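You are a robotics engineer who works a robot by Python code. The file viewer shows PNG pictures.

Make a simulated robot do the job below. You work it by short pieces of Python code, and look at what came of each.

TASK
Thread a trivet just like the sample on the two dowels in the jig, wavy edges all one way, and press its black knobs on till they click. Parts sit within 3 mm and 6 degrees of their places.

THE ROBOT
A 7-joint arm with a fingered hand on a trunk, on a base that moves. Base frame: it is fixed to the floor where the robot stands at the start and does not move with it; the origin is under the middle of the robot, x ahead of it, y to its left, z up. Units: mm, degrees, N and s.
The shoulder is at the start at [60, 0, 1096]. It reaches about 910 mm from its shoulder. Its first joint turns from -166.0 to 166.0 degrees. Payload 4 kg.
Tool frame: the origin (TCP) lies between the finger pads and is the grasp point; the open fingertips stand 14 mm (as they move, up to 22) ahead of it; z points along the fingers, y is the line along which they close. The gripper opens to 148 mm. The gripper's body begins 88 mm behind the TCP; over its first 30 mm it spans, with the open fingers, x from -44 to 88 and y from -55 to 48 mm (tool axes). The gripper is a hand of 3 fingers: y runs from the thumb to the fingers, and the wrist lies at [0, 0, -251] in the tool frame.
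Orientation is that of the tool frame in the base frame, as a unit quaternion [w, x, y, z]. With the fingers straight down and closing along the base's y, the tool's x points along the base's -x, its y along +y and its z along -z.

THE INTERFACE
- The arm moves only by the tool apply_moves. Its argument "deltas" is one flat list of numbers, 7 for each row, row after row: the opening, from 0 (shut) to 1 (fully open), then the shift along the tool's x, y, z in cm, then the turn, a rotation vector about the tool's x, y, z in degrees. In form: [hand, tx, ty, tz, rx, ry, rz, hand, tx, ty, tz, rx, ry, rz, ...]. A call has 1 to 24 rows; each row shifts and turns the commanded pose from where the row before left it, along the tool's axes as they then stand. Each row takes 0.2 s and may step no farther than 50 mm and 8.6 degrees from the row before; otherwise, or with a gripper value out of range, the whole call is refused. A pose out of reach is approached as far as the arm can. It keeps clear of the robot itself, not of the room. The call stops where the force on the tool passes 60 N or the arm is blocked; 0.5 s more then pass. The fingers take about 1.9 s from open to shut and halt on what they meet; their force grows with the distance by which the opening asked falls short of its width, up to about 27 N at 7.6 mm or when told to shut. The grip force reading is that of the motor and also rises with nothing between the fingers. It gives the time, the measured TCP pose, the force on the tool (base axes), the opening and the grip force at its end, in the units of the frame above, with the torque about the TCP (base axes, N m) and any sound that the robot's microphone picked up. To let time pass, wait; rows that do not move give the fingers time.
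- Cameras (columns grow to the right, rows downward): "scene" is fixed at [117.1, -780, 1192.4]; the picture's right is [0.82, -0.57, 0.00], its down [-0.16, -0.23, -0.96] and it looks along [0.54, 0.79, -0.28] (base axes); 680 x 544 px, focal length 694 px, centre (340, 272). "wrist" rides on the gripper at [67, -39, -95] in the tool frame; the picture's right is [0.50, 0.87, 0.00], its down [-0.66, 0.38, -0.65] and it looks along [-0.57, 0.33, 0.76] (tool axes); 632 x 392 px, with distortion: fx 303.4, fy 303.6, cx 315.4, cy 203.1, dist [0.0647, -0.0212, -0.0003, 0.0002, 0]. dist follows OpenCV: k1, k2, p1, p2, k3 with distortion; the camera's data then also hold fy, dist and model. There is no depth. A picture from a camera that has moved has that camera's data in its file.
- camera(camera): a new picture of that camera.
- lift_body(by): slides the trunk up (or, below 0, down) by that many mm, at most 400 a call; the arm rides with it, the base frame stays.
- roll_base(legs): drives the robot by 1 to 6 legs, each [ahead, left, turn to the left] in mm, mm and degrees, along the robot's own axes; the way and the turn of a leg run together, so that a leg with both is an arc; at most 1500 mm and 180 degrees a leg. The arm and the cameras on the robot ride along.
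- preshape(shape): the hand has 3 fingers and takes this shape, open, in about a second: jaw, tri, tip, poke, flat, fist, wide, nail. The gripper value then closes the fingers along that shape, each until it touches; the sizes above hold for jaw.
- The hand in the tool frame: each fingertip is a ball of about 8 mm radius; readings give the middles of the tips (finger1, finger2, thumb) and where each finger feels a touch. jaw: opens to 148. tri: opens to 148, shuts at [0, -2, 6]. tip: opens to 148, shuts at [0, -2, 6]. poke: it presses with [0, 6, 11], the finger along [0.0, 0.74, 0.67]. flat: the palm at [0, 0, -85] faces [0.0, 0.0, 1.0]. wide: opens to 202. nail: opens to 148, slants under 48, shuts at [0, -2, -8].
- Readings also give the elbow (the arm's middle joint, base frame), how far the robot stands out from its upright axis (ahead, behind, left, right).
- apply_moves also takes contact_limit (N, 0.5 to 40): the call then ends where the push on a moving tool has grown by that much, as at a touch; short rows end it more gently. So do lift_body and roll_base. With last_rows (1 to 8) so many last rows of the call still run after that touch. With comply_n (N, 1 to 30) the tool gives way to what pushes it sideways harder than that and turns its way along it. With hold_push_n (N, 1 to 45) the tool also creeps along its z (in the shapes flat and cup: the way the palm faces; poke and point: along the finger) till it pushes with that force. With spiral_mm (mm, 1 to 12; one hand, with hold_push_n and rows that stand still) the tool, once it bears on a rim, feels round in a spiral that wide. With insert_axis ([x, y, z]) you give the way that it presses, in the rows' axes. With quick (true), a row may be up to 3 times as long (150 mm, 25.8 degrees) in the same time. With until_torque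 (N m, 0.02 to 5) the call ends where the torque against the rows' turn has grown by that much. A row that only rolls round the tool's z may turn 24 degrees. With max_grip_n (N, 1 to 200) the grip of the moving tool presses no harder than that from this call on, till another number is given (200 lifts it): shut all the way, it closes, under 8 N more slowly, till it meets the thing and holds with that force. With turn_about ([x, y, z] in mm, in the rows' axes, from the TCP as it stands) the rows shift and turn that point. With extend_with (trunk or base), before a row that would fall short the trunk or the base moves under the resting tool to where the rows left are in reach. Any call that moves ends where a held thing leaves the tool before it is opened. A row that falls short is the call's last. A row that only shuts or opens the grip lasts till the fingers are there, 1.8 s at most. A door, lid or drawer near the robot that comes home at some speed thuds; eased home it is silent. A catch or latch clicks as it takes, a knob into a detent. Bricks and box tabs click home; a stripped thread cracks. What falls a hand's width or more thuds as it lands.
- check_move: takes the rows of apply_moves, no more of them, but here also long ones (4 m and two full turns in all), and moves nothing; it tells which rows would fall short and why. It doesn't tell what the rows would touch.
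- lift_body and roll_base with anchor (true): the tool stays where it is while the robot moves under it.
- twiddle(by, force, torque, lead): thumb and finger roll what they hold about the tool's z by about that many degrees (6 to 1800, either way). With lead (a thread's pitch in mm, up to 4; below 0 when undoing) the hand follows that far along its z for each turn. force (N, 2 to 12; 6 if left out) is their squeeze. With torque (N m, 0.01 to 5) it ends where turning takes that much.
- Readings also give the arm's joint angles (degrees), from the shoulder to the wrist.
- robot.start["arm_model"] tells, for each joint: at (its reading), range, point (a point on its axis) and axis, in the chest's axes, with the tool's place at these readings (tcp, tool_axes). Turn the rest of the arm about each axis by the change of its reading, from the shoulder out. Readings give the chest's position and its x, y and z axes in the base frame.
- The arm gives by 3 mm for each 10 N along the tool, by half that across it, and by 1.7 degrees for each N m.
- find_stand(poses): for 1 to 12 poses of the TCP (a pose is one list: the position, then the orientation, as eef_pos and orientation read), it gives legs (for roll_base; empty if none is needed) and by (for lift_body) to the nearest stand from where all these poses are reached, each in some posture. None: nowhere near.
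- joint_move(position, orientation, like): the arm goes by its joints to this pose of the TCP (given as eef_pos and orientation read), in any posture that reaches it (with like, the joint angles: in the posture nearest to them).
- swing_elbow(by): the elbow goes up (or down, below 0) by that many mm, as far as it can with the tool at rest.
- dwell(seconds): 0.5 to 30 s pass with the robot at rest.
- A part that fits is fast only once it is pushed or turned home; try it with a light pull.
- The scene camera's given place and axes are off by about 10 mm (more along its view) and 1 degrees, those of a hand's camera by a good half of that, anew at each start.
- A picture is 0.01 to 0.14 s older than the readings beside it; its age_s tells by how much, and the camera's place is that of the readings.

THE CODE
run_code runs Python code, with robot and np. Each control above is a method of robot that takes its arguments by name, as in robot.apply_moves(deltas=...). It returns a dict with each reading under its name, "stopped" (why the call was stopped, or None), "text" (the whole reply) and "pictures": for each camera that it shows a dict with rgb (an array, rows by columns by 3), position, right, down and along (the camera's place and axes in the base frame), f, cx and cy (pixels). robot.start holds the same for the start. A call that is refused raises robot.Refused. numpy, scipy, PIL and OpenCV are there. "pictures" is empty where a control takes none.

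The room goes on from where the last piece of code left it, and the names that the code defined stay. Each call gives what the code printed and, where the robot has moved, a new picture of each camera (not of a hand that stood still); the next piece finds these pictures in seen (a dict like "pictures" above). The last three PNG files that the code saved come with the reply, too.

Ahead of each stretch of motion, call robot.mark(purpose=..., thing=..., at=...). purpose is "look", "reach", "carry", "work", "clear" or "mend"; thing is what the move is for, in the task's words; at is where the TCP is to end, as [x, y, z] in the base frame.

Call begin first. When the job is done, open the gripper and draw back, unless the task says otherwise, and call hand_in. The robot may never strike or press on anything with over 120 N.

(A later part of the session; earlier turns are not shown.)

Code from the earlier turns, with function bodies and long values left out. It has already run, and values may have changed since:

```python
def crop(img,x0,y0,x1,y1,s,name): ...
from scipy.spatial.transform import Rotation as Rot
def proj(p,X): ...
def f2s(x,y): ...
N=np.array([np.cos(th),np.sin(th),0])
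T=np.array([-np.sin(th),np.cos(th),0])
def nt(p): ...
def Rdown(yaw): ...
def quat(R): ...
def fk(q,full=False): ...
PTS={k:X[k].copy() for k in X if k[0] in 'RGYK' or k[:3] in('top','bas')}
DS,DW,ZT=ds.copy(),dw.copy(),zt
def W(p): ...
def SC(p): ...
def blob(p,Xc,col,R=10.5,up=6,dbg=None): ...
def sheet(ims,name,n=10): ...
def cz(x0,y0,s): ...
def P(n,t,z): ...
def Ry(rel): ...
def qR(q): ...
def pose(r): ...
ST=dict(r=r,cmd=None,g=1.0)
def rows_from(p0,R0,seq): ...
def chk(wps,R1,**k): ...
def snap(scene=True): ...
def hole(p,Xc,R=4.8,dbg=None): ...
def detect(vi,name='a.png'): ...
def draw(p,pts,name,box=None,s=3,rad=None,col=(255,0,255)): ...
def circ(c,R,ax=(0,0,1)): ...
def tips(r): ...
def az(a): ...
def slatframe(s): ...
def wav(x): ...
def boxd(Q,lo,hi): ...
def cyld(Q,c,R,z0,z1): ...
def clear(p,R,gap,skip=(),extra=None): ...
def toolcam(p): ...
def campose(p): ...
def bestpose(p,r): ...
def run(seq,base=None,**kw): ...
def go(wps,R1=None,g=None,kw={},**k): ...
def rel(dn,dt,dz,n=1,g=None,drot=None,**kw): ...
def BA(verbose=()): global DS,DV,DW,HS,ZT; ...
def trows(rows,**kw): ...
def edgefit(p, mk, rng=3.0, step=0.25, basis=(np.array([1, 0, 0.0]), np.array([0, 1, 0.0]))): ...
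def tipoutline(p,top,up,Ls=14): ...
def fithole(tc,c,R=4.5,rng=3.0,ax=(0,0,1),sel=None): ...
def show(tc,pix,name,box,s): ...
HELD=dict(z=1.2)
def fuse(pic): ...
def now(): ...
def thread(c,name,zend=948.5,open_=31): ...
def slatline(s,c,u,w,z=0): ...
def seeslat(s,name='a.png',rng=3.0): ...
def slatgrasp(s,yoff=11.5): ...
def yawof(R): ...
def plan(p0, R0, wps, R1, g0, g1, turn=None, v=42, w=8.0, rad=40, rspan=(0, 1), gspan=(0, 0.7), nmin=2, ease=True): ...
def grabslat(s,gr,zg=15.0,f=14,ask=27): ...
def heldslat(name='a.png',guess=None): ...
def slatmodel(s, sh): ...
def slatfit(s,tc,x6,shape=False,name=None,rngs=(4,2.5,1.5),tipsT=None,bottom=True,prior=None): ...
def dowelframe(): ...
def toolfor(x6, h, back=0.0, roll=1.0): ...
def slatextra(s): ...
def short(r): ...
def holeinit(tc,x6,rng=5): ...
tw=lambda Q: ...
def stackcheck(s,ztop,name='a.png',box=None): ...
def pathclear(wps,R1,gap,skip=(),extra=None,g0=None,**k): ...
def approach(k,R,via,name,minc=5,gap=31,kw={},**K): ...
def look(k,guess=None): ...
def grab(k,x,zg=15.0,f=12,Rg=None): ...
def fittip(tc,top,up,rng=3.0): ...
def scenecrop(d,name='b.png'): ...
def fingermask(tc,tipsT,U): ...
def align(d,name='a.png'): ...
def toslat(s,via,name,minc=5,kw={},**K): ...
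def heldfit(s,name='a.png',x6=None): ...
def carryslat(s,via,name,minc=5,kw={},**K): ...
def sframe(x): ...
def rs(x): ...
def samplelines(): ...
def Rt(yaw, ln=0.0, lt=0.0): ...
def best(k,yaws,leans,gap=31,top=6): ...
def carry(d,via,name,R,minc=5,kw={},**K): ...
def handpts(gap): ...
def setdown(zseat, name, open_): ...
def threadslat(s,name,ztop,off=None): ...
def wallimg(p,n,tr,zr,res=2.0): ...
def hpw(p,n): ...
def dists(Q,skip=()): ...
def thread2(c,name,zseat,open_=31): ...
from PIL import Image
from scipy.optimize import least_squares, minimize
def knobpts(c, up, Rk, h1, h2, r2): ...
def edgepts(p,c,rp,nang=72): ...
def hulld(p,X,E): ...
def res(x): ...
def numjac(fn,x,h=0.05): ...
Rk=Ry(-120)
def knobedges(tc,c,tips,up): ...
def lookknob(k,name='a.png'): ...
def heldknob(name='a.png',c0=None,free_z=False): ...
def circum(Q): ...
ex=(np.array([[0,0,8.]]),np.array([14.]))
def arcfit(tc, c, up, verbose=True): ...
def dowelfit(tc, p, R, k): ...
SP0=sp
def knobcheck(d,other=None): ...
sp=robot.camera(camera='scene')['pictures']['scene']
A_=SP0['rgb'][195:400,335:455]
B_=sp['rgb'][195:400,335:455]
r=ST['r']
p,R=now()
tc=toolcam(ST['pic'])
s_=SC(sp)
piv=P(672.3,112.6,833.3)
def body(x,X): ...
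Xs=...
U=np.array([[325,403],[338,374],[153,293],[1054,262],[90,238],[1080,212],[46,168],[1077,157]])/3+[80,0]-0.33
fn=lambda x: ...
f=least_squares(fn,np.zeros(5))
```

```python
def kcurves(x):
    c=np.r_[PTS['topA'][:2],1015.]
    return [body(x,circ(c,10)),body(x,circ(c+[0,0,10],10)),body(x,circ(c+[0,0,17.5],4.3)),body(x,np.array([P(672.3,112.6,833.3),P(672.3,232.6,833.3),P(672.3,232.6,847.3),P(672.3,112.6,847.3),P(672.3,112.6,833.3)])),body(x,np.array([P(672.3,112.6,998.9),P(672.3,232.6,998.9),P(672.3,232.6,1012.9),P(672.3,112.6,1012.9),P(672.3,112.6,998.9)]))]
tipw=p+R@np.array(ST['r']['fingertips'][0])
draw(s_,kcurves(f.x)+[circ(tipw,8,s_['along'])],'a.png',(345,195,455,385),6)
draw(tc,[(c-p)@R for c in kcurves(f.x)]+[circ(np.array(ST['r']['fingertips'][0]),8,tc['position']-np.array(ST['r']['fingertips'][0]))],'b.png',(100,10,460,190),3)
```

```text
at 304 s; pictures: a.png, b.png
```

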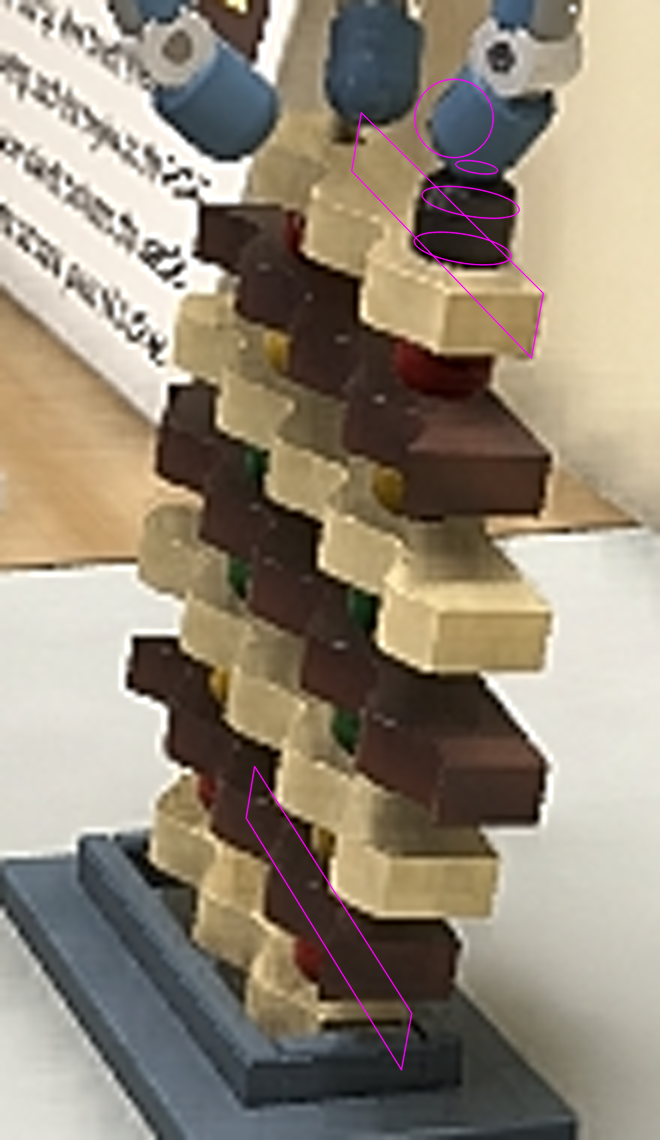

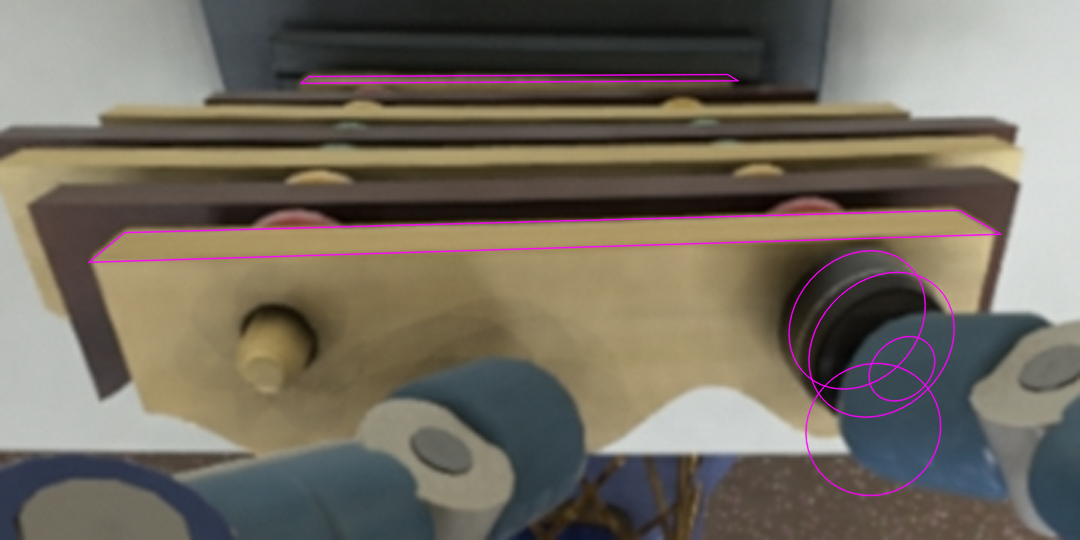

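```python
p,R=now()
robot.mark(purpose="mend",thing="the trivet leaning in the jig",at=[float(v) for v in p+P(-17,23,0)])
D=[(-0.5,0.7,2.5),(-2,2.7,3.5),(-4,5.4,3.5),(-6,8,3.5),(-8,10.7,3.5),(-10,13.4,3.5),(-11.5,15.4,3.4),(-12.3,16.4,3.3)]
r=run([(p+P(*d),R,ST['g']) for d in D],(p,R))
def state():
    global sp,tc,s_
    sp=robot.camera(camera='scene')['pictures']['scene']; p,R=now(); tc=toolcam(ST['pic']); s_=SC(sp)
    Image.fromarray(np.hstack([SP0['rgb'][195:400,335:455],sp['rgb'][195:400,335:455]])).resize((240*5,205*5),Image.BICUBIC).save('a.png')
    crop(ST['pic']['rgb'],80,0,460,200,3,'c.png'); print(nt(p),'tips',[nt(p+R@np.array(t_)).round(1).tolist() for t_ in ST['r']['fingertips']])
state()
```

```text
t=305.9 ntz=[ 648.46  152.26 1047.4 ] yaw=-119.57 lean(n,t)=[ 0.19 -0.59] F=[-1.07  2.69 14.7 ] M=[-0.23 -0.23  0.04] gap=32.4 gf=0.0 stop=None
    fingertips: [[22.7, 12.0, 5.6], [-19.9, 12.7, 5.9], [0.4, -22.6, 5.5]]
    touch: [[21.8, 9.0, 14.9], -, -]
    joint angles: [-56.4, 51.2, -100.4, 113.0, 50.3, 82.9, 61.0]
    miss [-1.09  0.76 -2.54] rows 8
[ 648.73  151.85 1046.09] tips [[662.8, 130.3, 1040.7], [625.2, 150.3, 1040.1], [660.0, 171.4, 1040.4]]
at 306 s; pictures: scene, wrist, a.png, c.png
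```

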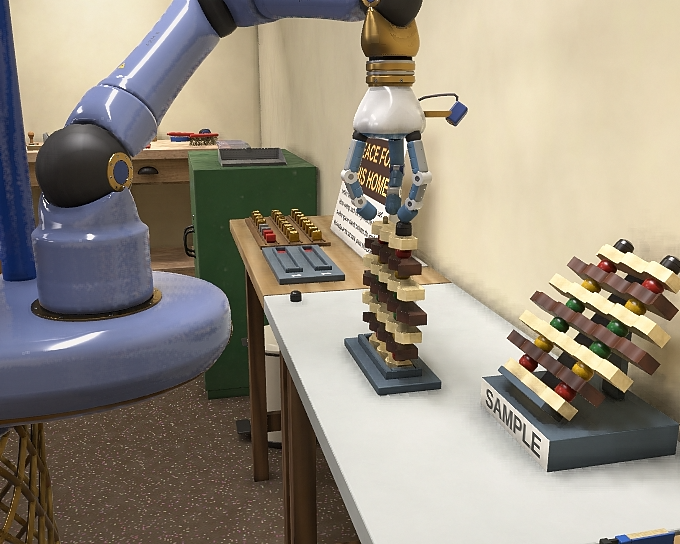

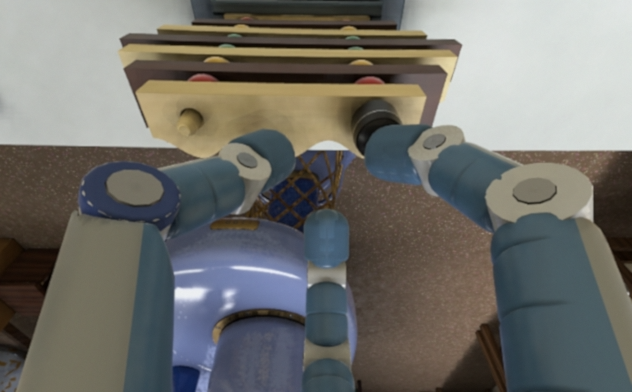

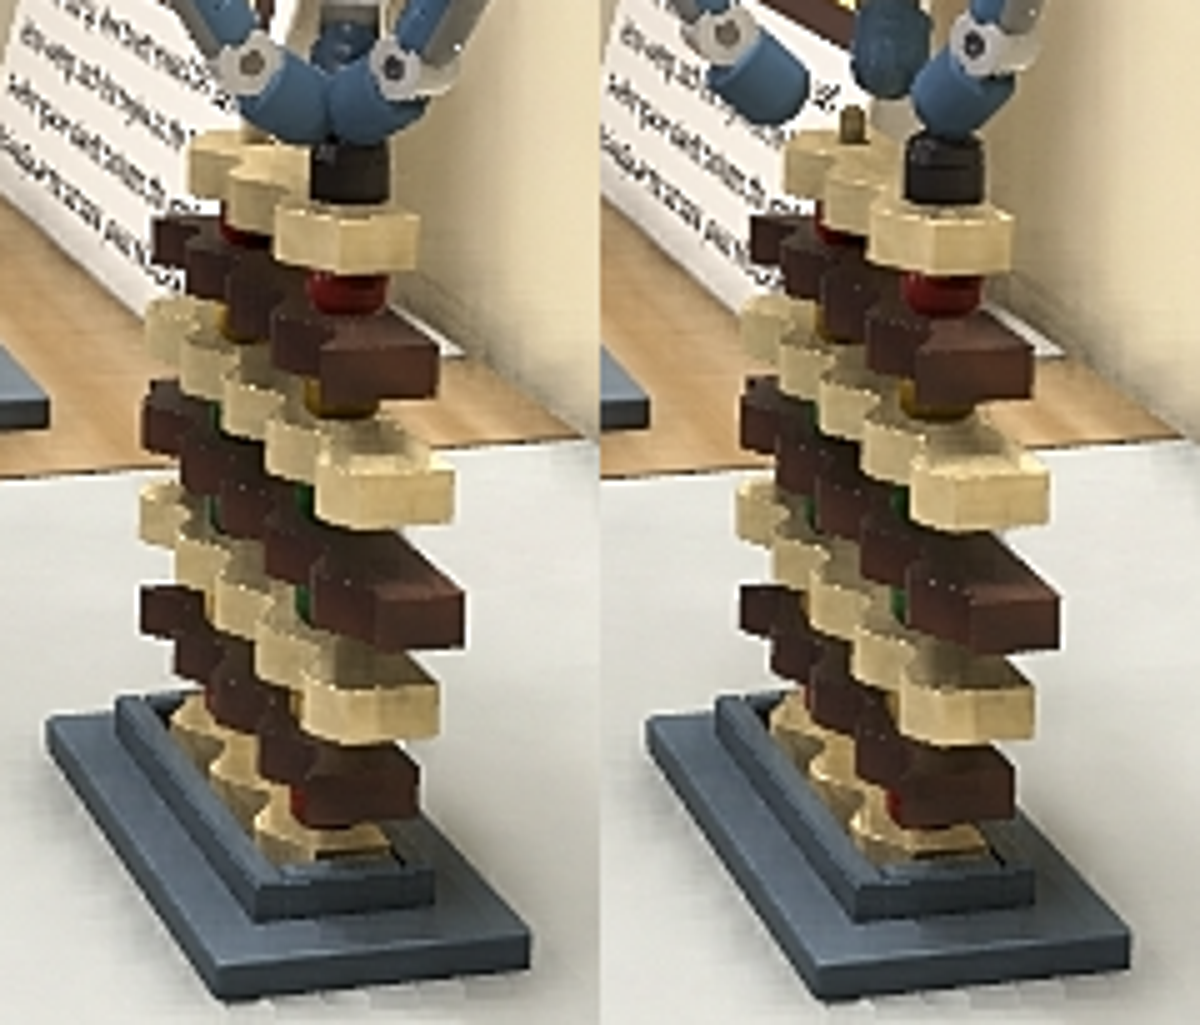

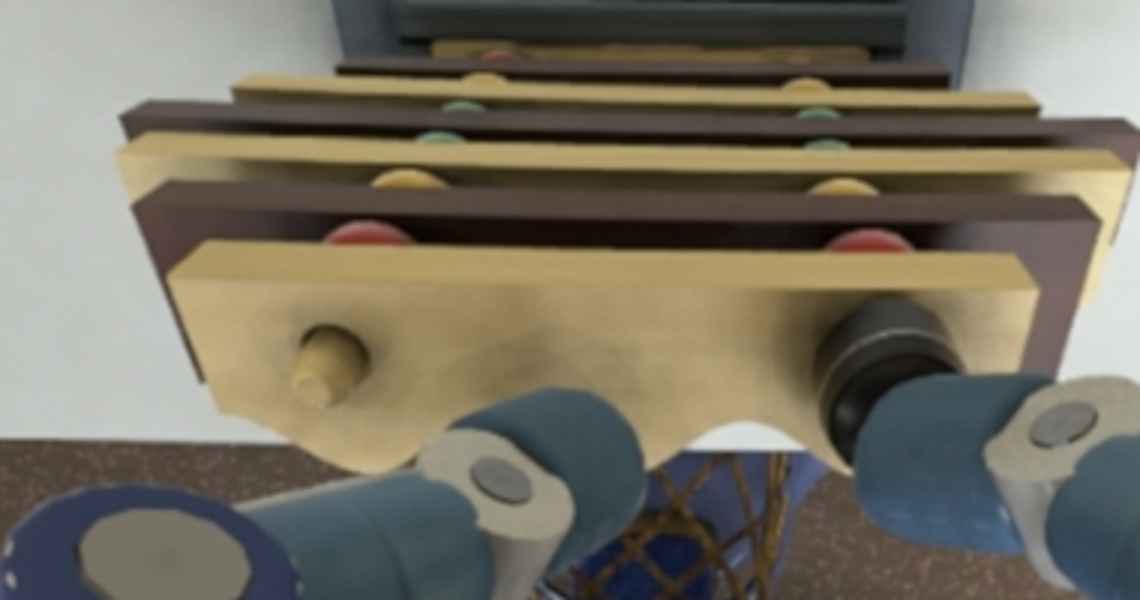

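```python
r=rel(0,0,10,3); print(r.get('touch'))
if abs(r['force'][2])<2.5:
    robot.mark(purpose="reach",thing="first black knob, for a light pull",at=[float(v) for v in P(661.6,132.6,1031)])
    p,R=now(); r=run([(P(654,144,1053),Rk,ST['g']),(P(660,135,1052),Rk,ST['g']),(P(661.6,132.6,1049),Rk,ST['g'])],(p,R))
    cw=knobcheck('A'); print(nt(now()[0]))
    p,R=now(); tc=toolcam(ST['pic']); dowelfit(tc,p,R,'B')
```

```text
t=307.0 ntz=[ 649.22  152.24 1051.2 ] yaw=-119.57 lean(n,t)=[-0.36 -0.21] F=[-0.28 -0.11  0.1 ] M=[-0.04  0.05  0.03] gap=31.0 gf=0.0 stop=None
    fingertips: [[25.7, 17.1, 9.1], [-19.9, 12.7, 5.9], [0.4, -22.6, 5.5]]
    joint angles: [-56.0, 50.7, -100.5, 112.1, 49.6, 83.9, 61.3]
    miss [ 0.49  0.38 -4.89] rows 3
None
t=308.1 ntz=[ 660.46  132.38 1049.8 ] yaw=-120.08 lean(n,t)=[-0.42  0.6 ] F=[-0.02 -1.3   0.4 ] M=[ 0.03 -0.03 -0.02] gap=31.4 gf=0.1 stop=None
    fingertips: [[20.1, 12.1, 5.7], [-19.9, 12.7, 5.9], [0.4, -22.6, 5.5]]
    joint angles: [-50.6, 50.2, -97.3, 109.1, 50.0, 83.9, 60.7]
    miss [-1.14 -0.22  0.8 ] rows 3
  arc fit [42.78  0.2   0.5  10.2 ]
  knob (if its underside is at 1015) [ 661.68  133.02 1015.  ]
[ 660.64  132.99 1048.1 ]
  hole B off pose (n,t) [-0.42  0.71] r 5.0 score 38.7
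at 308 s; pictures: scene, wrist, a.png, b.png
```

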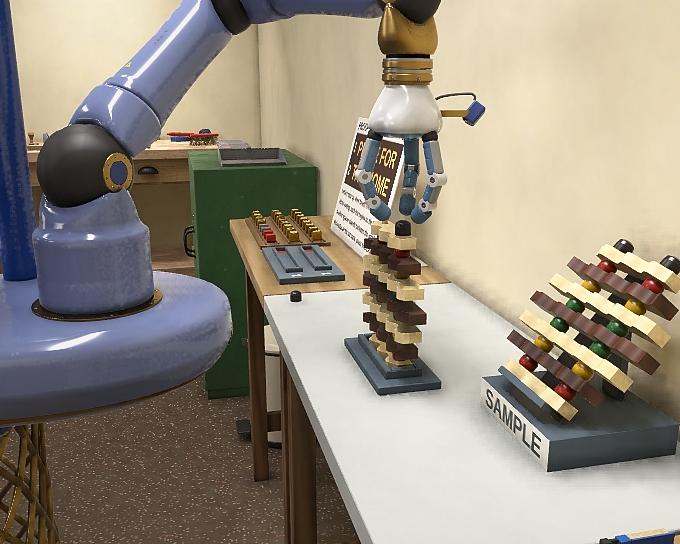

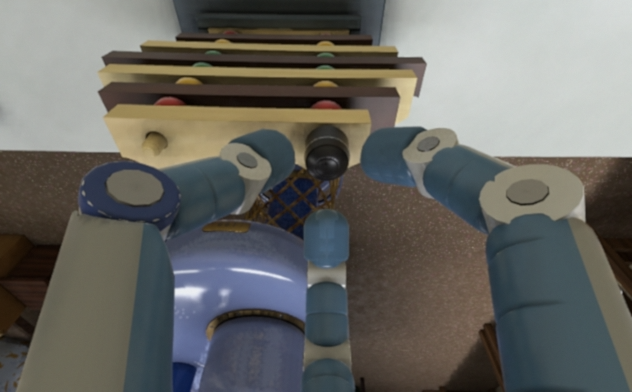

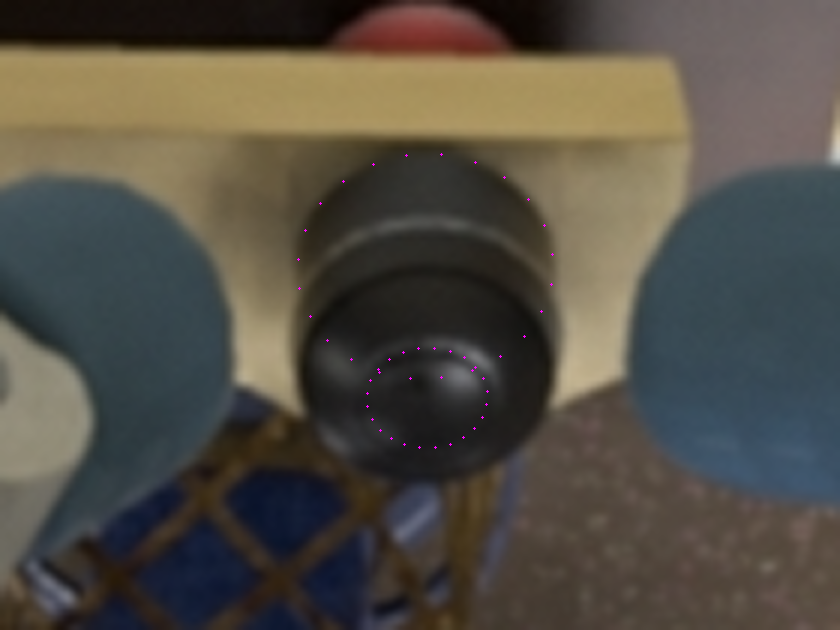

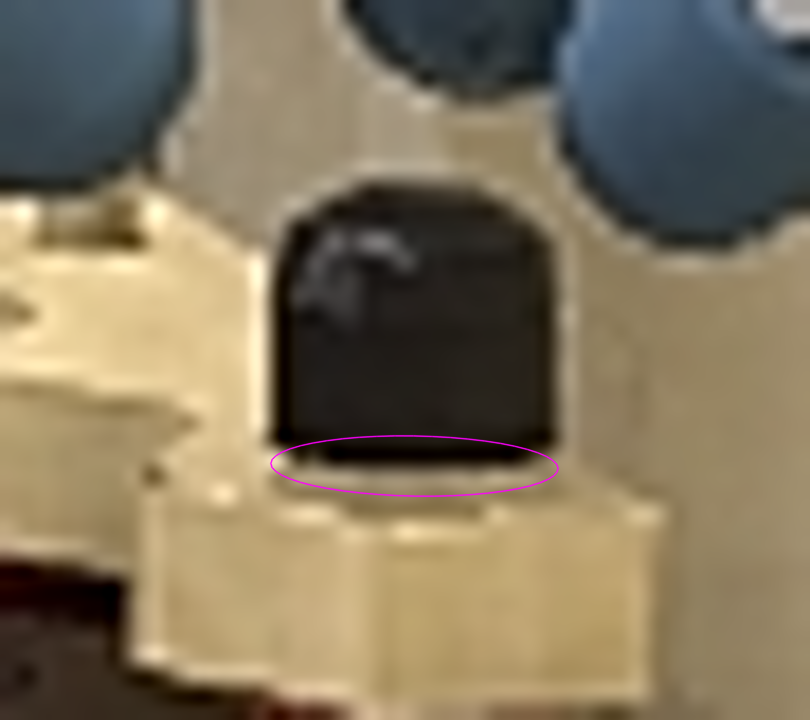

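```python
def pulltest(cw,name,zg=1030.5):
    global SPa,SPb
    p,R=now(); tgt=np.r_[cw[:2],zg]
    r=run([(np.r_[tgt[:2],(p[2]+zg)/2],R,ST['g']),(tgt,R,ST['g'])],(p,R),contact_limit=3)
    if r['stopped']: return
    r=robot.apply_moves(deltas=[0,0,0,0,0,0,0],max_grip_n=10); ST['r']=r; ST['g']=0; short(r)
    SPa=robot.camera(camera='scene')['pictures']['scene']; p,R=now(); print(nt(p))
    robot.mark(purpose="work",thing=name+", light pull",at=[float(v) for v in p+[0,0,3]])
    r=trows([(0,0,-1.5),(0,0,-1.5),(0,0,0),(0,0,0)]); print(nt(now()[0]))
    SPb=robot.camera(camera='scene')['pictures']['scene']
    Image.fromarray(np.hstack([SPa['rgb'][200:385,350:440],SPb['rgb'][200:385,350:440]])).resize((180*6,185*6),Image.BICUBIC).save('a.png')
pulltest(cw,"first black knob")
```

```text
t=309.3 ntz=[ 662.54  133.1  1032.4 ] yaw=-120.18 lean(n,t)=[-0.31  0.48] F=[0.43 0.28 0.7 ] M=[ 0.03 -0.02  0.02] gap=31.4 gf=0.0 stop=None
    fingertips: [[20.1, 12.1, 5.7], [-19.9, 12.7, 5.9], [0.4, -22.6, 5.5]]
    joint angles: [-49.9, 51.8, -95.9, 110.5, 52.0, 82.4, 59.5]
    miss [0.86 0.09 1.9 ] rows 2
t=310.4 ntz=[ 662.61  133.46 1032.5 ] yaw=-120.08 lean(n,t)=[-0.21  0.36] F=[-0.05  0.41 -0.6 ] M=[0.01 0.   0.02] gap=17.8 gf=10.2 stop=None
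    mean force: [0.05, -0.14, 0.46]
    fingertips: [[13.1, 7.6, 4.6], [-14.1, 9.2, 4.9], [0.2, -15.7, 5.9]]
    touch: [[7.3, 5.4, 7.2], [-9.3, 5.2, 6.3], [-0.2, -9.8, 6.8]]
    joint angles: [-50.0, 51.8, -95.9, 110.5, 52.1, 82.4, 59.6]
[ 662.75  132.42 1031.21]
t=311.4 ntz=[ 661.57  132.29 1034.4 ] yaw=-120.08 lean(n,t)=[-0.21  0.36] F=[-0.04  0.63 -3.  ] M=[-0.01 -0.04  0.04] gap=17.0 gf=10.9 stop=None
    mean force: [-0.05, 0.28, -3.22]
    fingertips: [[11.8, 7.4, 4.8], [-14.1, 9.2, 4.9], [0.5, -15.2, 6.3]]
    touch: [[8.7, 3.7, 6.2], [-10.9, 4.8, 5.8], [-1.9, -10.3, 6.9]]
    joint angles: [-50.1, 51.5, -96.2, 110.4, 51.8, 82.6, 59.7]
[ 662.27  132.12 1033.41]
at 311 s; pictures: scene, wrist, a.png
```

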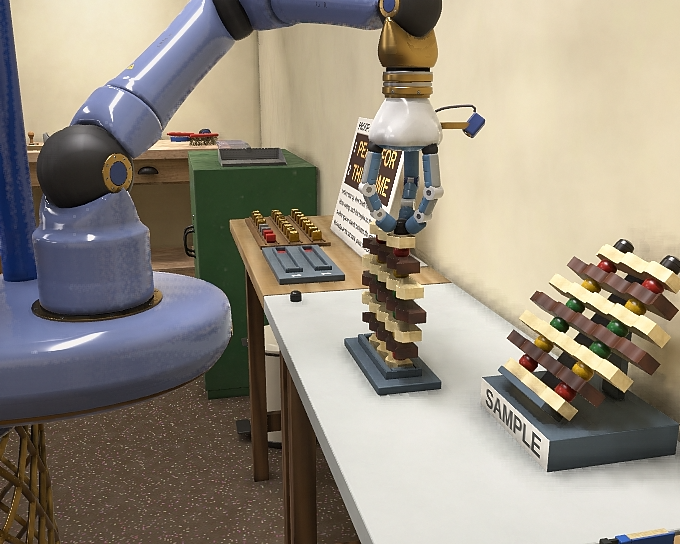

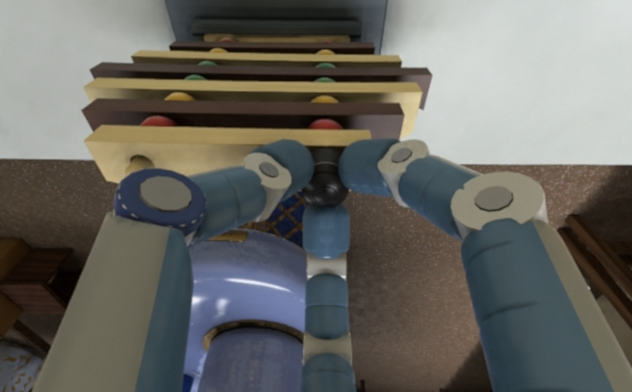

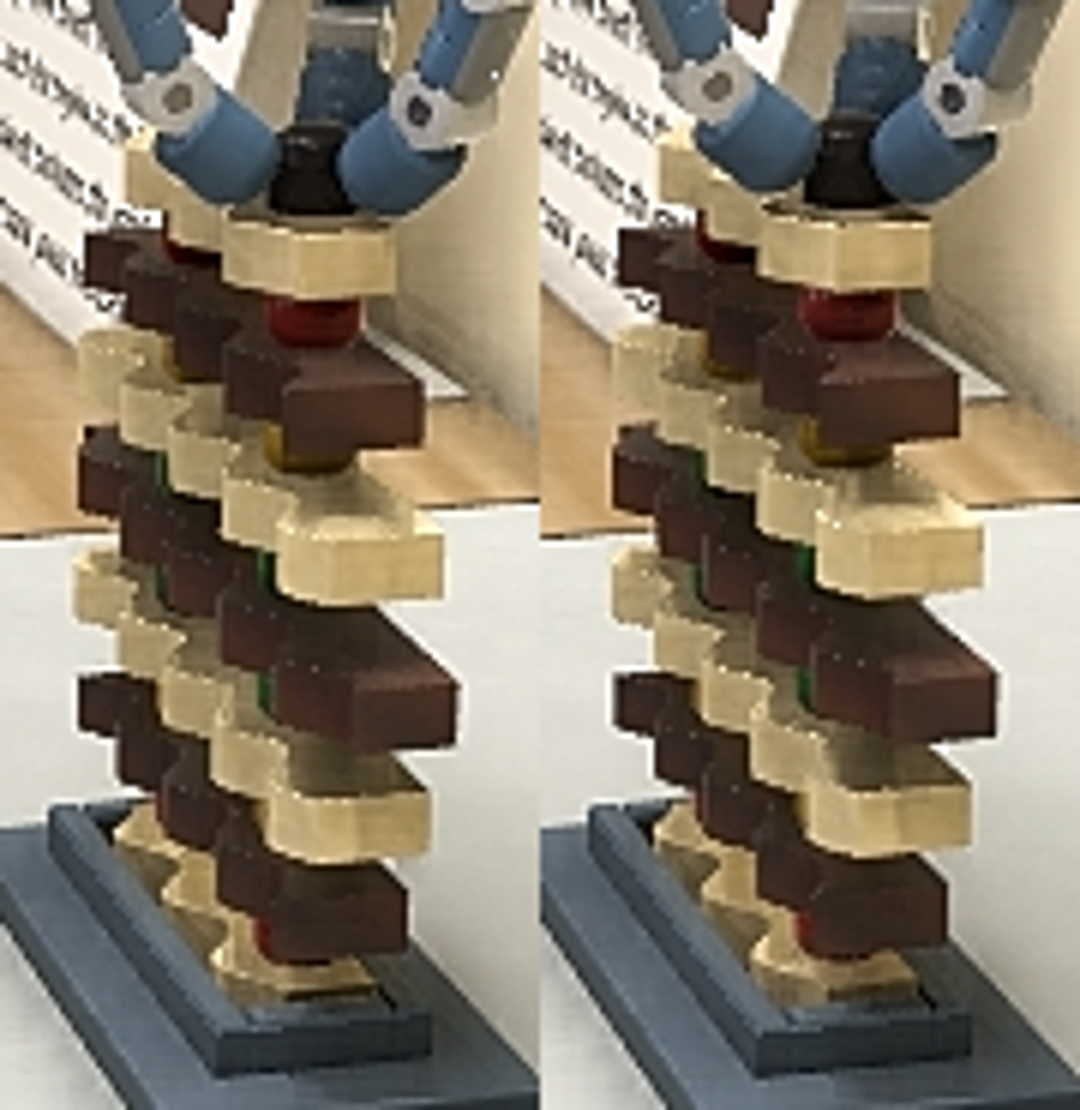

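```python
r=trows([(0,0,1.5),(0,0,1.5)])
robot.mark(purpose="clear",thing="first black knob",at=[float(v) for v in P(661.6,132.6,1066)])
ST['g']=32/148; r=trows([(0,0,0)])
p,R=now(); a=nt(p); b=nt(PTS['K2'])
wps=[P(a[0],a[1],1072),P(600,400,1060),P(b[0],b[1],ZT+110),P(b[0],b[1],ZT+35)]
KK=dict(rad=[22,100,50])
c=pathclear(wps,Rk,32,skip=('K2','K1'),**KK)
seq=plan(p,R,wps,Rk,ST['g'],32/148,**KK); print([nt(q).round().tolist() for q,_,_ in seq])
cm=robot.check_move(deltas=rows_from(p,R,seq))['text']; print(cm)
if 'touch' not in r and r['finger_gap']>29 and abs(r['force'][2])<2 and 'every row is in reach' in cm:
    robot.mark(purpose="reach",thing="second black knob",at=[float(v) for v in P(b[0],b[1],ZT+15)])
    r=go(wps,Rk,g=32,**KK); print(nt(np.array(r['elbow'])))
    cK=lookknob('K2')
```

```text
t=312.1 ntz=[ 661.92  131.68 1031.9 ] yaw=-120.08 lean(n,t)=[-0.21  0.36] F=[ 0.76 -1.64  2.3 ] M=[-0.03 -0.01 -0.01] gap=17.1 gf=9.6 stop=None
    fingertips: [[13.0, 6.4, 4.9], [-13.9, 8.9, 5.9], [0.9, -14.8, 5.6]]
    touch: [[7.5, 5.3, 5.6], [-9.7, 6.4, 5.9], [-0.2, -8.5, 5.7]]
    joint angles: [-50.0, 51.7, -95.9, 110.5, 52.0, 82.3, 59.6]
t=313.3 ntz=[ 662.06  133.23 1031.8 ] yaw=-120.08 lean(n,t)=[-0.32  0.37] F=[0.02 0.76 0.  ] M=[-0.02  0.    0.  ] gap=31.7 gf=0.1 stop=None
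    mean force: [-0.02, -0.4, 1.16]
    fingertips: [[20.3, 11.3, 6.1], [-19.7, 11.5, 6.3], [0.0, -23.5, 5.6]]
    joint angles: [-50.0, 51.7, -95.9, 110.6, 52.0, 82.3, 59.6]
  clearance [(14.9, 'dowelA', [663.0, 133.0, 1043.0]), (30.2, 'dowelB', [638.0, 239.0, 1067.0]), (43.0, 'stack', [630.0, 273.0, 1066.0])]
[[663.0, 133.0, 1047.0], [659.0, 149.0, 1071.0], [650.0, 188.0, 1070.0], [640.0, 227.0, 1068.0], [631.0, 267.0, 1066.0], [622.0, 306.0, 1064.0], [613.0, 345.0, 1059.0], [605.0, 383.0, 1047.0], [597.0, 417.0, 1027.0], [592.0, 446.0, 999.0], [587.0, 470.0, 967.0], [584.0, 489.0, 932.0], [582.0, 498.0, 892.0], [582.0, 498.0, 866.0], [582.0, 498.0, 856.0]]
every row is in reach
fingertips at the last pose, as now bent (base frame): [[730.0, 222.0, 850.0], [704.0, 254.0, 850.0], [745.0, 261.0, 850.0]]
t=316.7 ntz=[582.55 496.37 855.8 ] yaw=-120.18 lean(n,t)=[-0.01 -0.11] F=[ 0.09 -0.5   0.  ] M=[-0.02  0.01  0.01] gap=32.0 gf=0.0 stop=None
    fingertips: [[20.3, 11.3, 6.1], [-19.7, 11.5, 6.3], [0.0, -23.5, 5.6]]
    joint angles: [-98.9, 81.7, -86.3, 116.1, 84.1, 82.9, 102.9]
    miss [ 0.55 -1.63 -0.2 ] rows 15
[ 265.36  555.37 1142.6 ]
  seen K2 [585.59 499.14 829.5 ] shift [3.59 1.14] size 12.3
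  knob fit [582.64 499.75 821.  ] shift [0.64 1.75] pts 88 median res 0.19
at 317 s; pictures: scene, wrist, a.png
```

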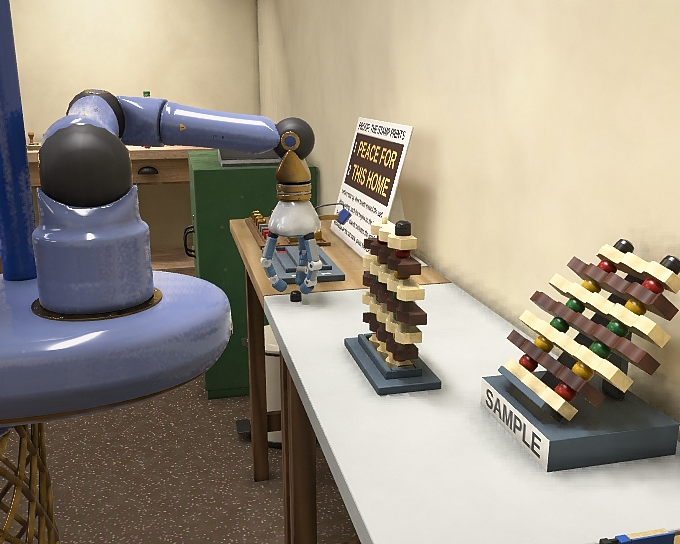

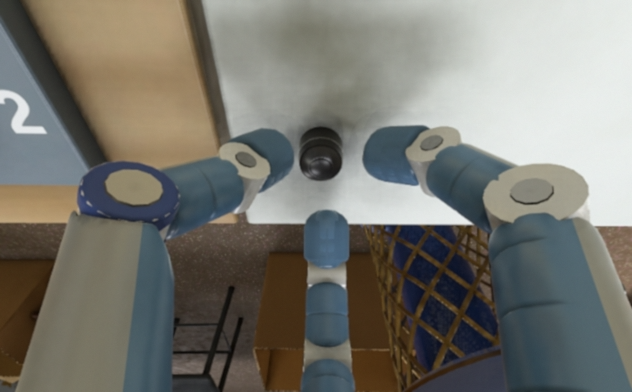

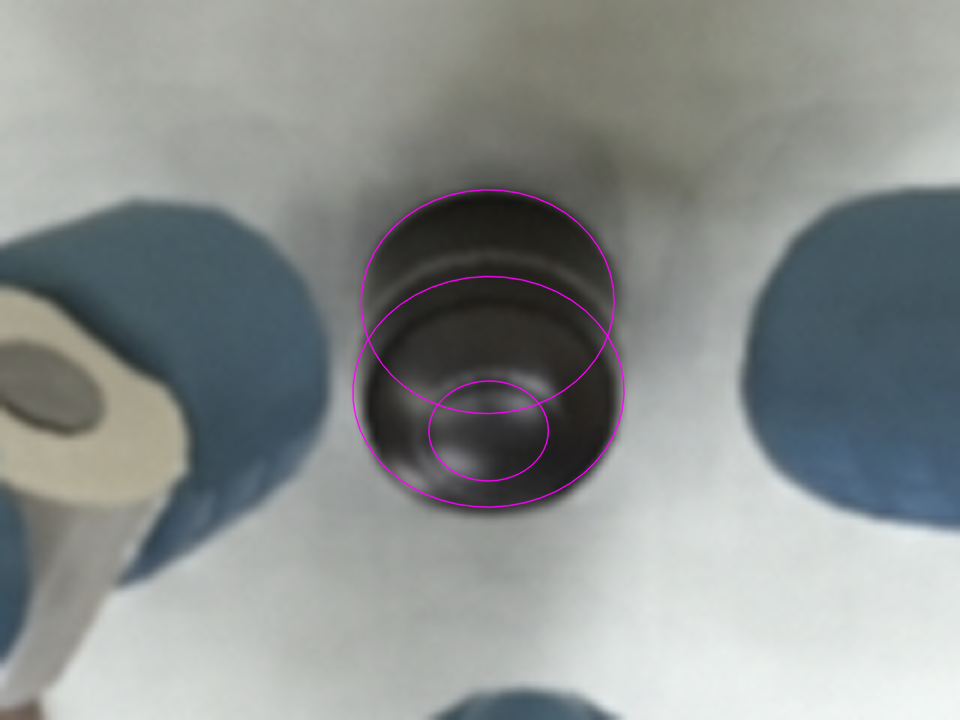

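```python
print(nt(now()[0]))
ok=grab('K2',cK,zg=15.3,f=20,Rg=Rk); print(ok)
p,R=now(); print(nt(p)); HELD['bot']=HELD['z']+14
tc,up=heldknob(); ck0=arcfit(tc,np.array([0,0,HELD['bot']]),up); print(ck0, circum(ST['r']['touch']) if ok else None)
```

```text
[582.22 497.02 854.76]
t=317.9 ntz=[582.98 498.81 836.5 ] yaw=-120.08 lean(n,t)=[ 0.23 -0.02] F=[-0.11  0.28 -0.3 ] M=[-0.03 -0.01  0.01] gap=32.0 gf=0.0 stop=None
    fingertips: [[20.3, 11.3, 6.1], [-19.7, 11.5, 6.3], [0.0, -23.5, 5.6]]
    joint angles: [-98.7, 83.0, -84.6, 115.7, 85.9, 81.9, 103.0]
    miss [ 0.35 -0.94  0.2 ] rows 2
t=319.2 ntz=[583.17 498.88 836.9 ] yaw=-120.08 lean(n,t)=[ 0.23 -0.02] F=[1.11 0.44 2.7 ] M=[ 0.02  0.01 -0.06] gap=16.7 gf=20.1 stop=None
    mean force: [0.08, 0.12, 0.66]
    fingertips: [[11.1, 6.6, 5.2], [-13.8, 9.1, 4.5], [-0.3, -12.9, 5.1]]
    touch: [[7.5, 5.3, 5.6], [-11.0, 5.5, 6.8], [-1.7, -9.9, 5.8]]
    joint angles: [-98.7, 82.9, -84.6, 115.7, 85.9, 81.9, 103.0]
  top of it at tool z 1.64
True
[583.65 498.72 836.64]
  arc fit [35.54 -2.    0.   10.2 ]
[-1.68  1.09 15.64] (array([-1.8 ,  0.55]), np.float64(10.446736344981097))
at 319 s; pictures: scene, wrist, a.png
```

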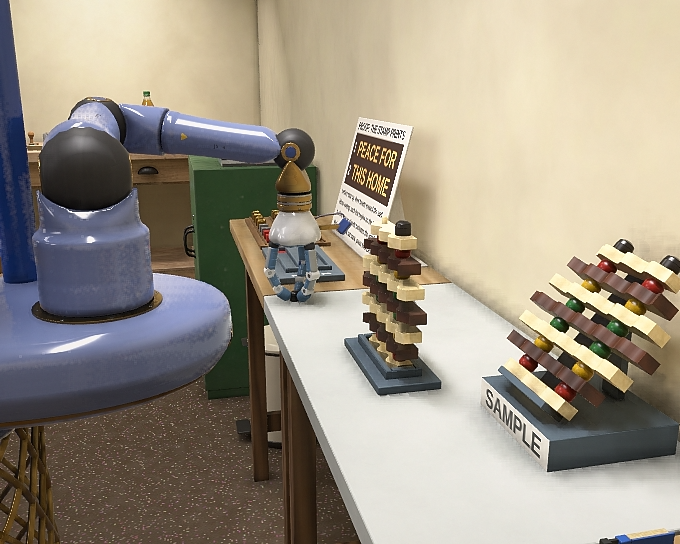

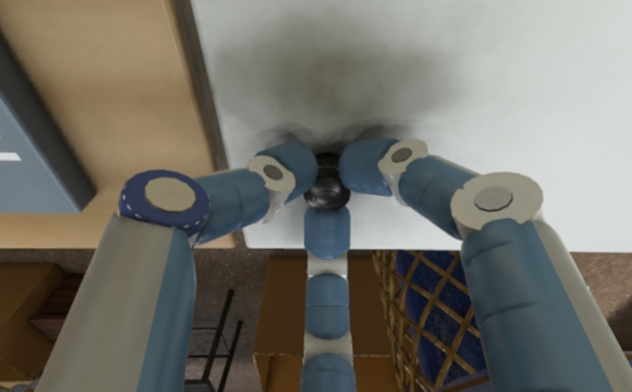

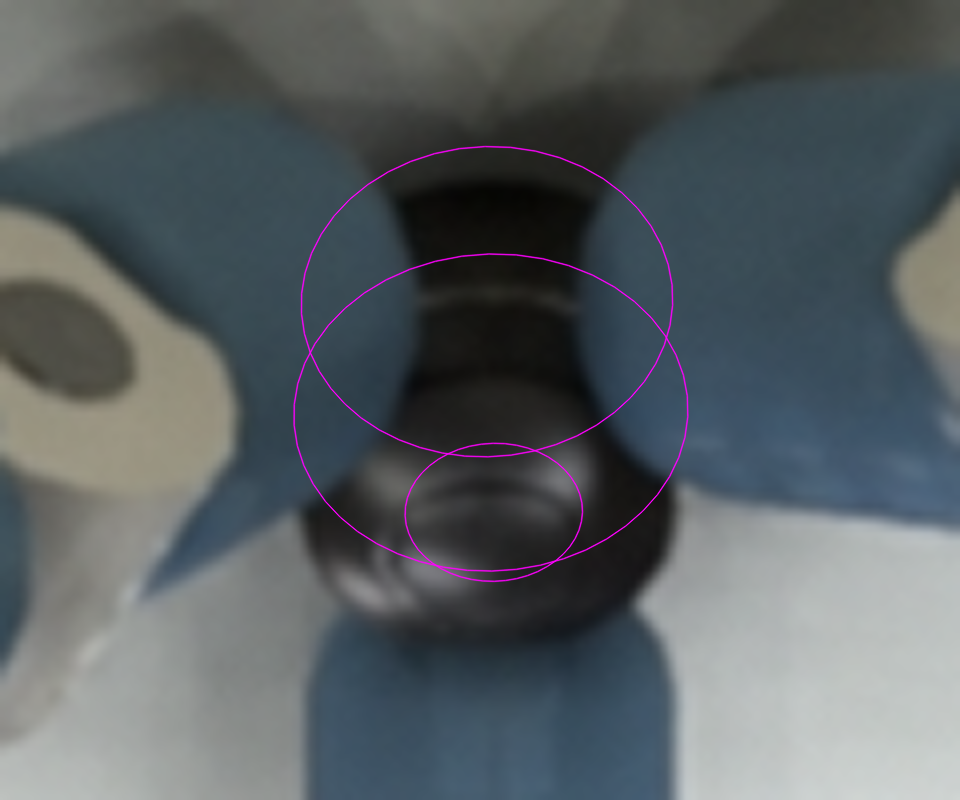

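```python
p,R=now(); a=nt(p); offw=nt(Rk@np.array([-1.75,0.85,0])); d=nt(PTS['topB'])-offw+[0,0.4,0]; print(offw)
wps=[P(a[0],a[1],905),P(612,400,1078),P(d[0],d[1],1080),P(d[0],d[1],1058)]
KK=dict(rad=[40,80,18])
if pathclear(wps,Rk,0,skip=('K2',),extra=ex,**KK)>8:
    robot.mark(purpose="carry",thing="second black knob",at=[float(v) for v in P(d[0],d[1],1015+HELD['bot'])])
    r=go(wps,Rk,**KK)
    p,R=now(); tc=toolcam(ST['pic']); up=R.T@np.array([0,0,1.])
    ct=np.r_[circum(r['touch'])[0],HELD['bot']]; print('touch centre',ct,circum(r['fingertips']),'pose',nt(p))
    ck=arcfit(tc,ct,up); print('knob in tool',ck,'world',nt(p+R@ck))
    hB,rB=dowelfit(tc,p,R,'B'); kA=arcfit(tc,R.T@(np.r_[PTS['topA'][:2],1015]-p),up); print('knob A',nt(p+R@kA))
    print('correction by hole',nt(R@(hB-ck)),'by pose',nt(PTS['topB']-p-R@ck))
    show(tc,[proj(tc,circ(hB,rB,up)),proj(tc,circ(ck,10,up)),proj(tc,circ(ck+up*17.5,4.3,up)),proj(tc,circ(kA,10,up)),tipoutline(tc,hB+up*10.2,up,9)[0]],'a.png',(280,95,520,225),5)
    scenecrop('B')
```

```text
[-1.94  0.12  0.  ]
  clearance [(13.0, 'dowelB', [663.0, 213.0, 1058.0]), (59.4, 'stack', [645.0, 279.0, 1079.0])]
t=322.2 ntz=[ 662.27  213.29 1059.2 ] yaw=-119.93 lean(n,t)=[ 0.11 -0.01] F=[ 0.15  0.17 -0.7 ] M=[-0.01 -0.02  0.04] gap=16.6 gf=20.1 stop=None
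    fingertips: [[11.1, 6.6, 5.2], [-13.5, 7.0, 4.8], [-0.3, -12.9, 5.1]]
    touch: [[8.8, 5.0, 5.7], [-9.9, 5.6, 6.9], [0.1, -8.7, 5.8]]
    joint angles: [-63.5, 54.4, -102.6, 110.1, 52.7, 88.0, 69.2]
    miss [-0.8   0.09  1.2 ] rows 13
touch centre [-0.67  1.4  15.64] (array([-1.3 ,  0.77]), np.float64(13.70222354478634)) pose [ 662.47  212.52 1058.07]
  arc fit [72.08 -0.2   0.8  10.2 ]
knob in tool [-1.28  0.85 15.64] world [ 660.97  212.4  1042.42]
  hole B off pose (n,t) [-1.07 -2.27] r 5.0 score 36.5
  arc fit [79.25 -1.3  -0.9  10.  ]
knob A [ 661.32  130.94 1015.  ]
correction by hole [ -0.91  -1.75 -29.52] by pose [  0.16   0.52 -19.38]
at 322 s; pictures: scene, wrist, a.png, b.png
```

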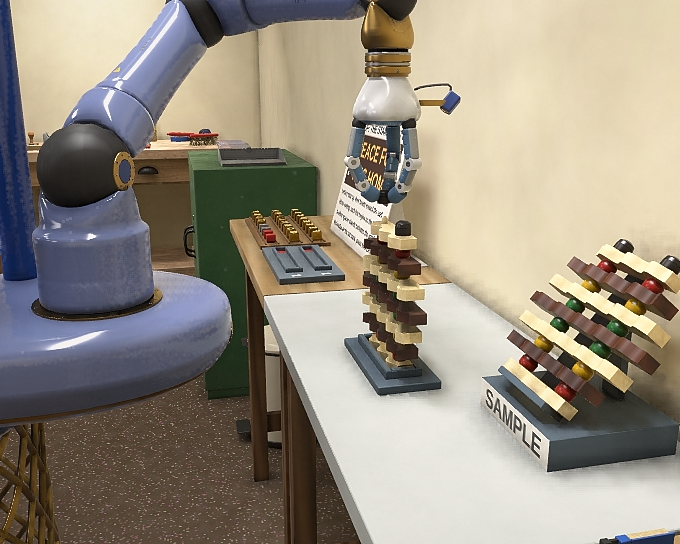

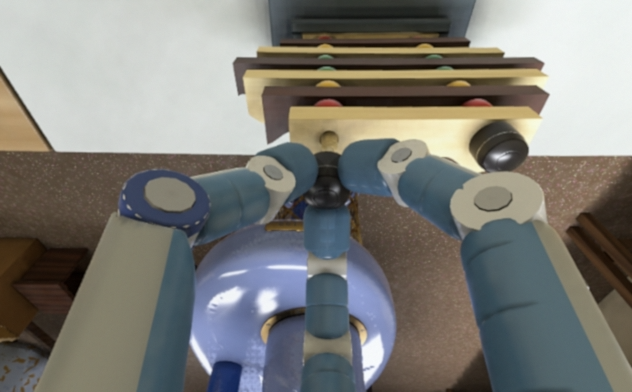

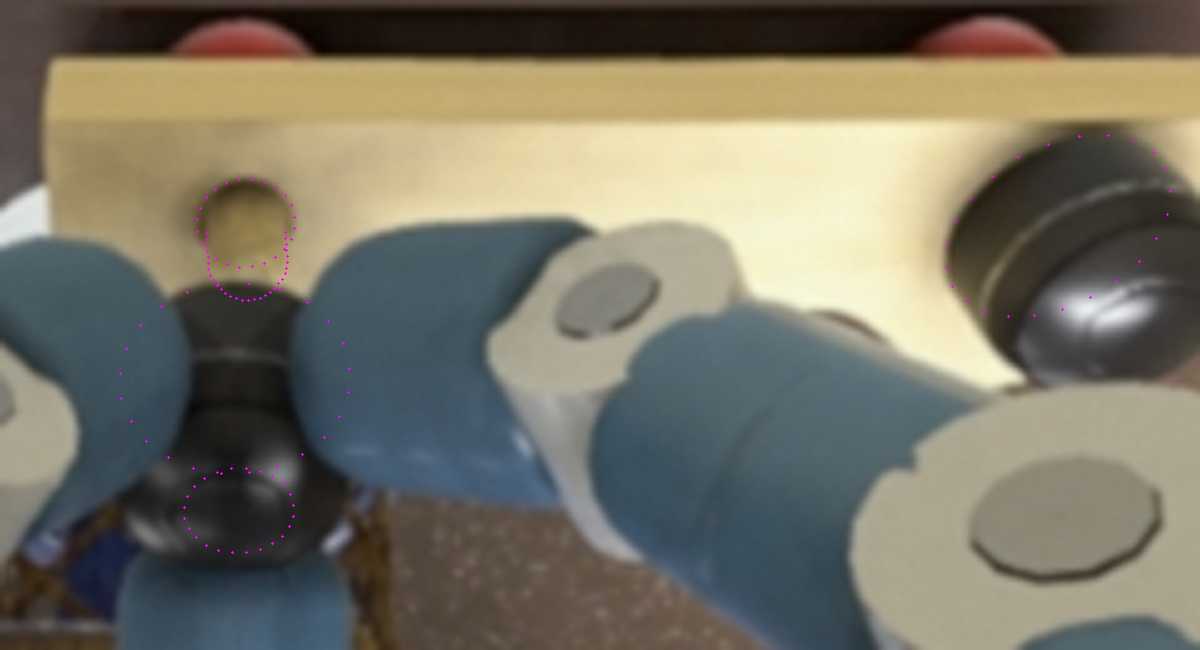

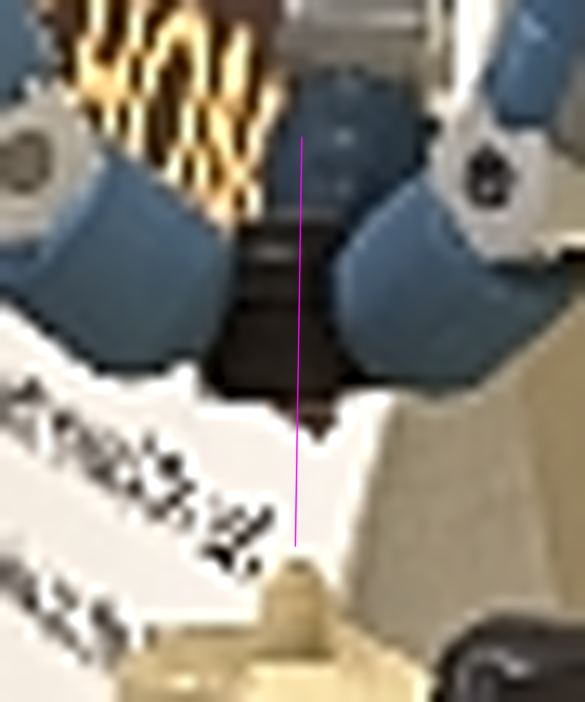

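```python
cor=(-0.5,-1.6); p,R=now()
zs=[1051,1044,1041,1039,1037.5,1036,1034.5,1033,1031.5]
r=run([(np.r_[(p+P(cor[0]*min(1,(i+1)/2),cor[1]*min(1,(i+1)/2),0))[:2],z],R,0) for i,z in enumerate(zs)],(p,R),contact_limit=5)
p,R=now(); print(nt(p),'knob bottom',round(p[2]-HELD['bot'],1))
tc=toolcam(ST['pic']); crop(tc['rgb'],255,95,395,215,6,'a.png'); scenecrop('B')
```

```text
t=324.4 ntz=[ 663.75  211.73 1031.8 ] yaw=-119.93 lean(n,t)=[ 0.23 -0.02] F=[-0.02 -1.3   3.6 ] M=[0.04 0.05 0.03] gap=16.6 gf=20.3 stop=None
    fingertips: [[11.1, 6.6, 5.2], [-13.5, 7.0, 4.8], [-0.3, -12.9, 5.1]]
    touch: [[6.2, 5.2, 6.4], [-11.0, 6.0, 5.9], [-0.5, -9.1, 5.7]]
    joint angles: [-63.0, 55.6, -99.8, 112.8, 54.9, 84.6, 68.1]
    heard: snap
    miss [1.78 0.8  0.3 ] rows 9
[ 663.9   211.79 1031.02] knob bottom 1015.4
at 324 s; pictures: scene, wrist, a.png, b.png
```

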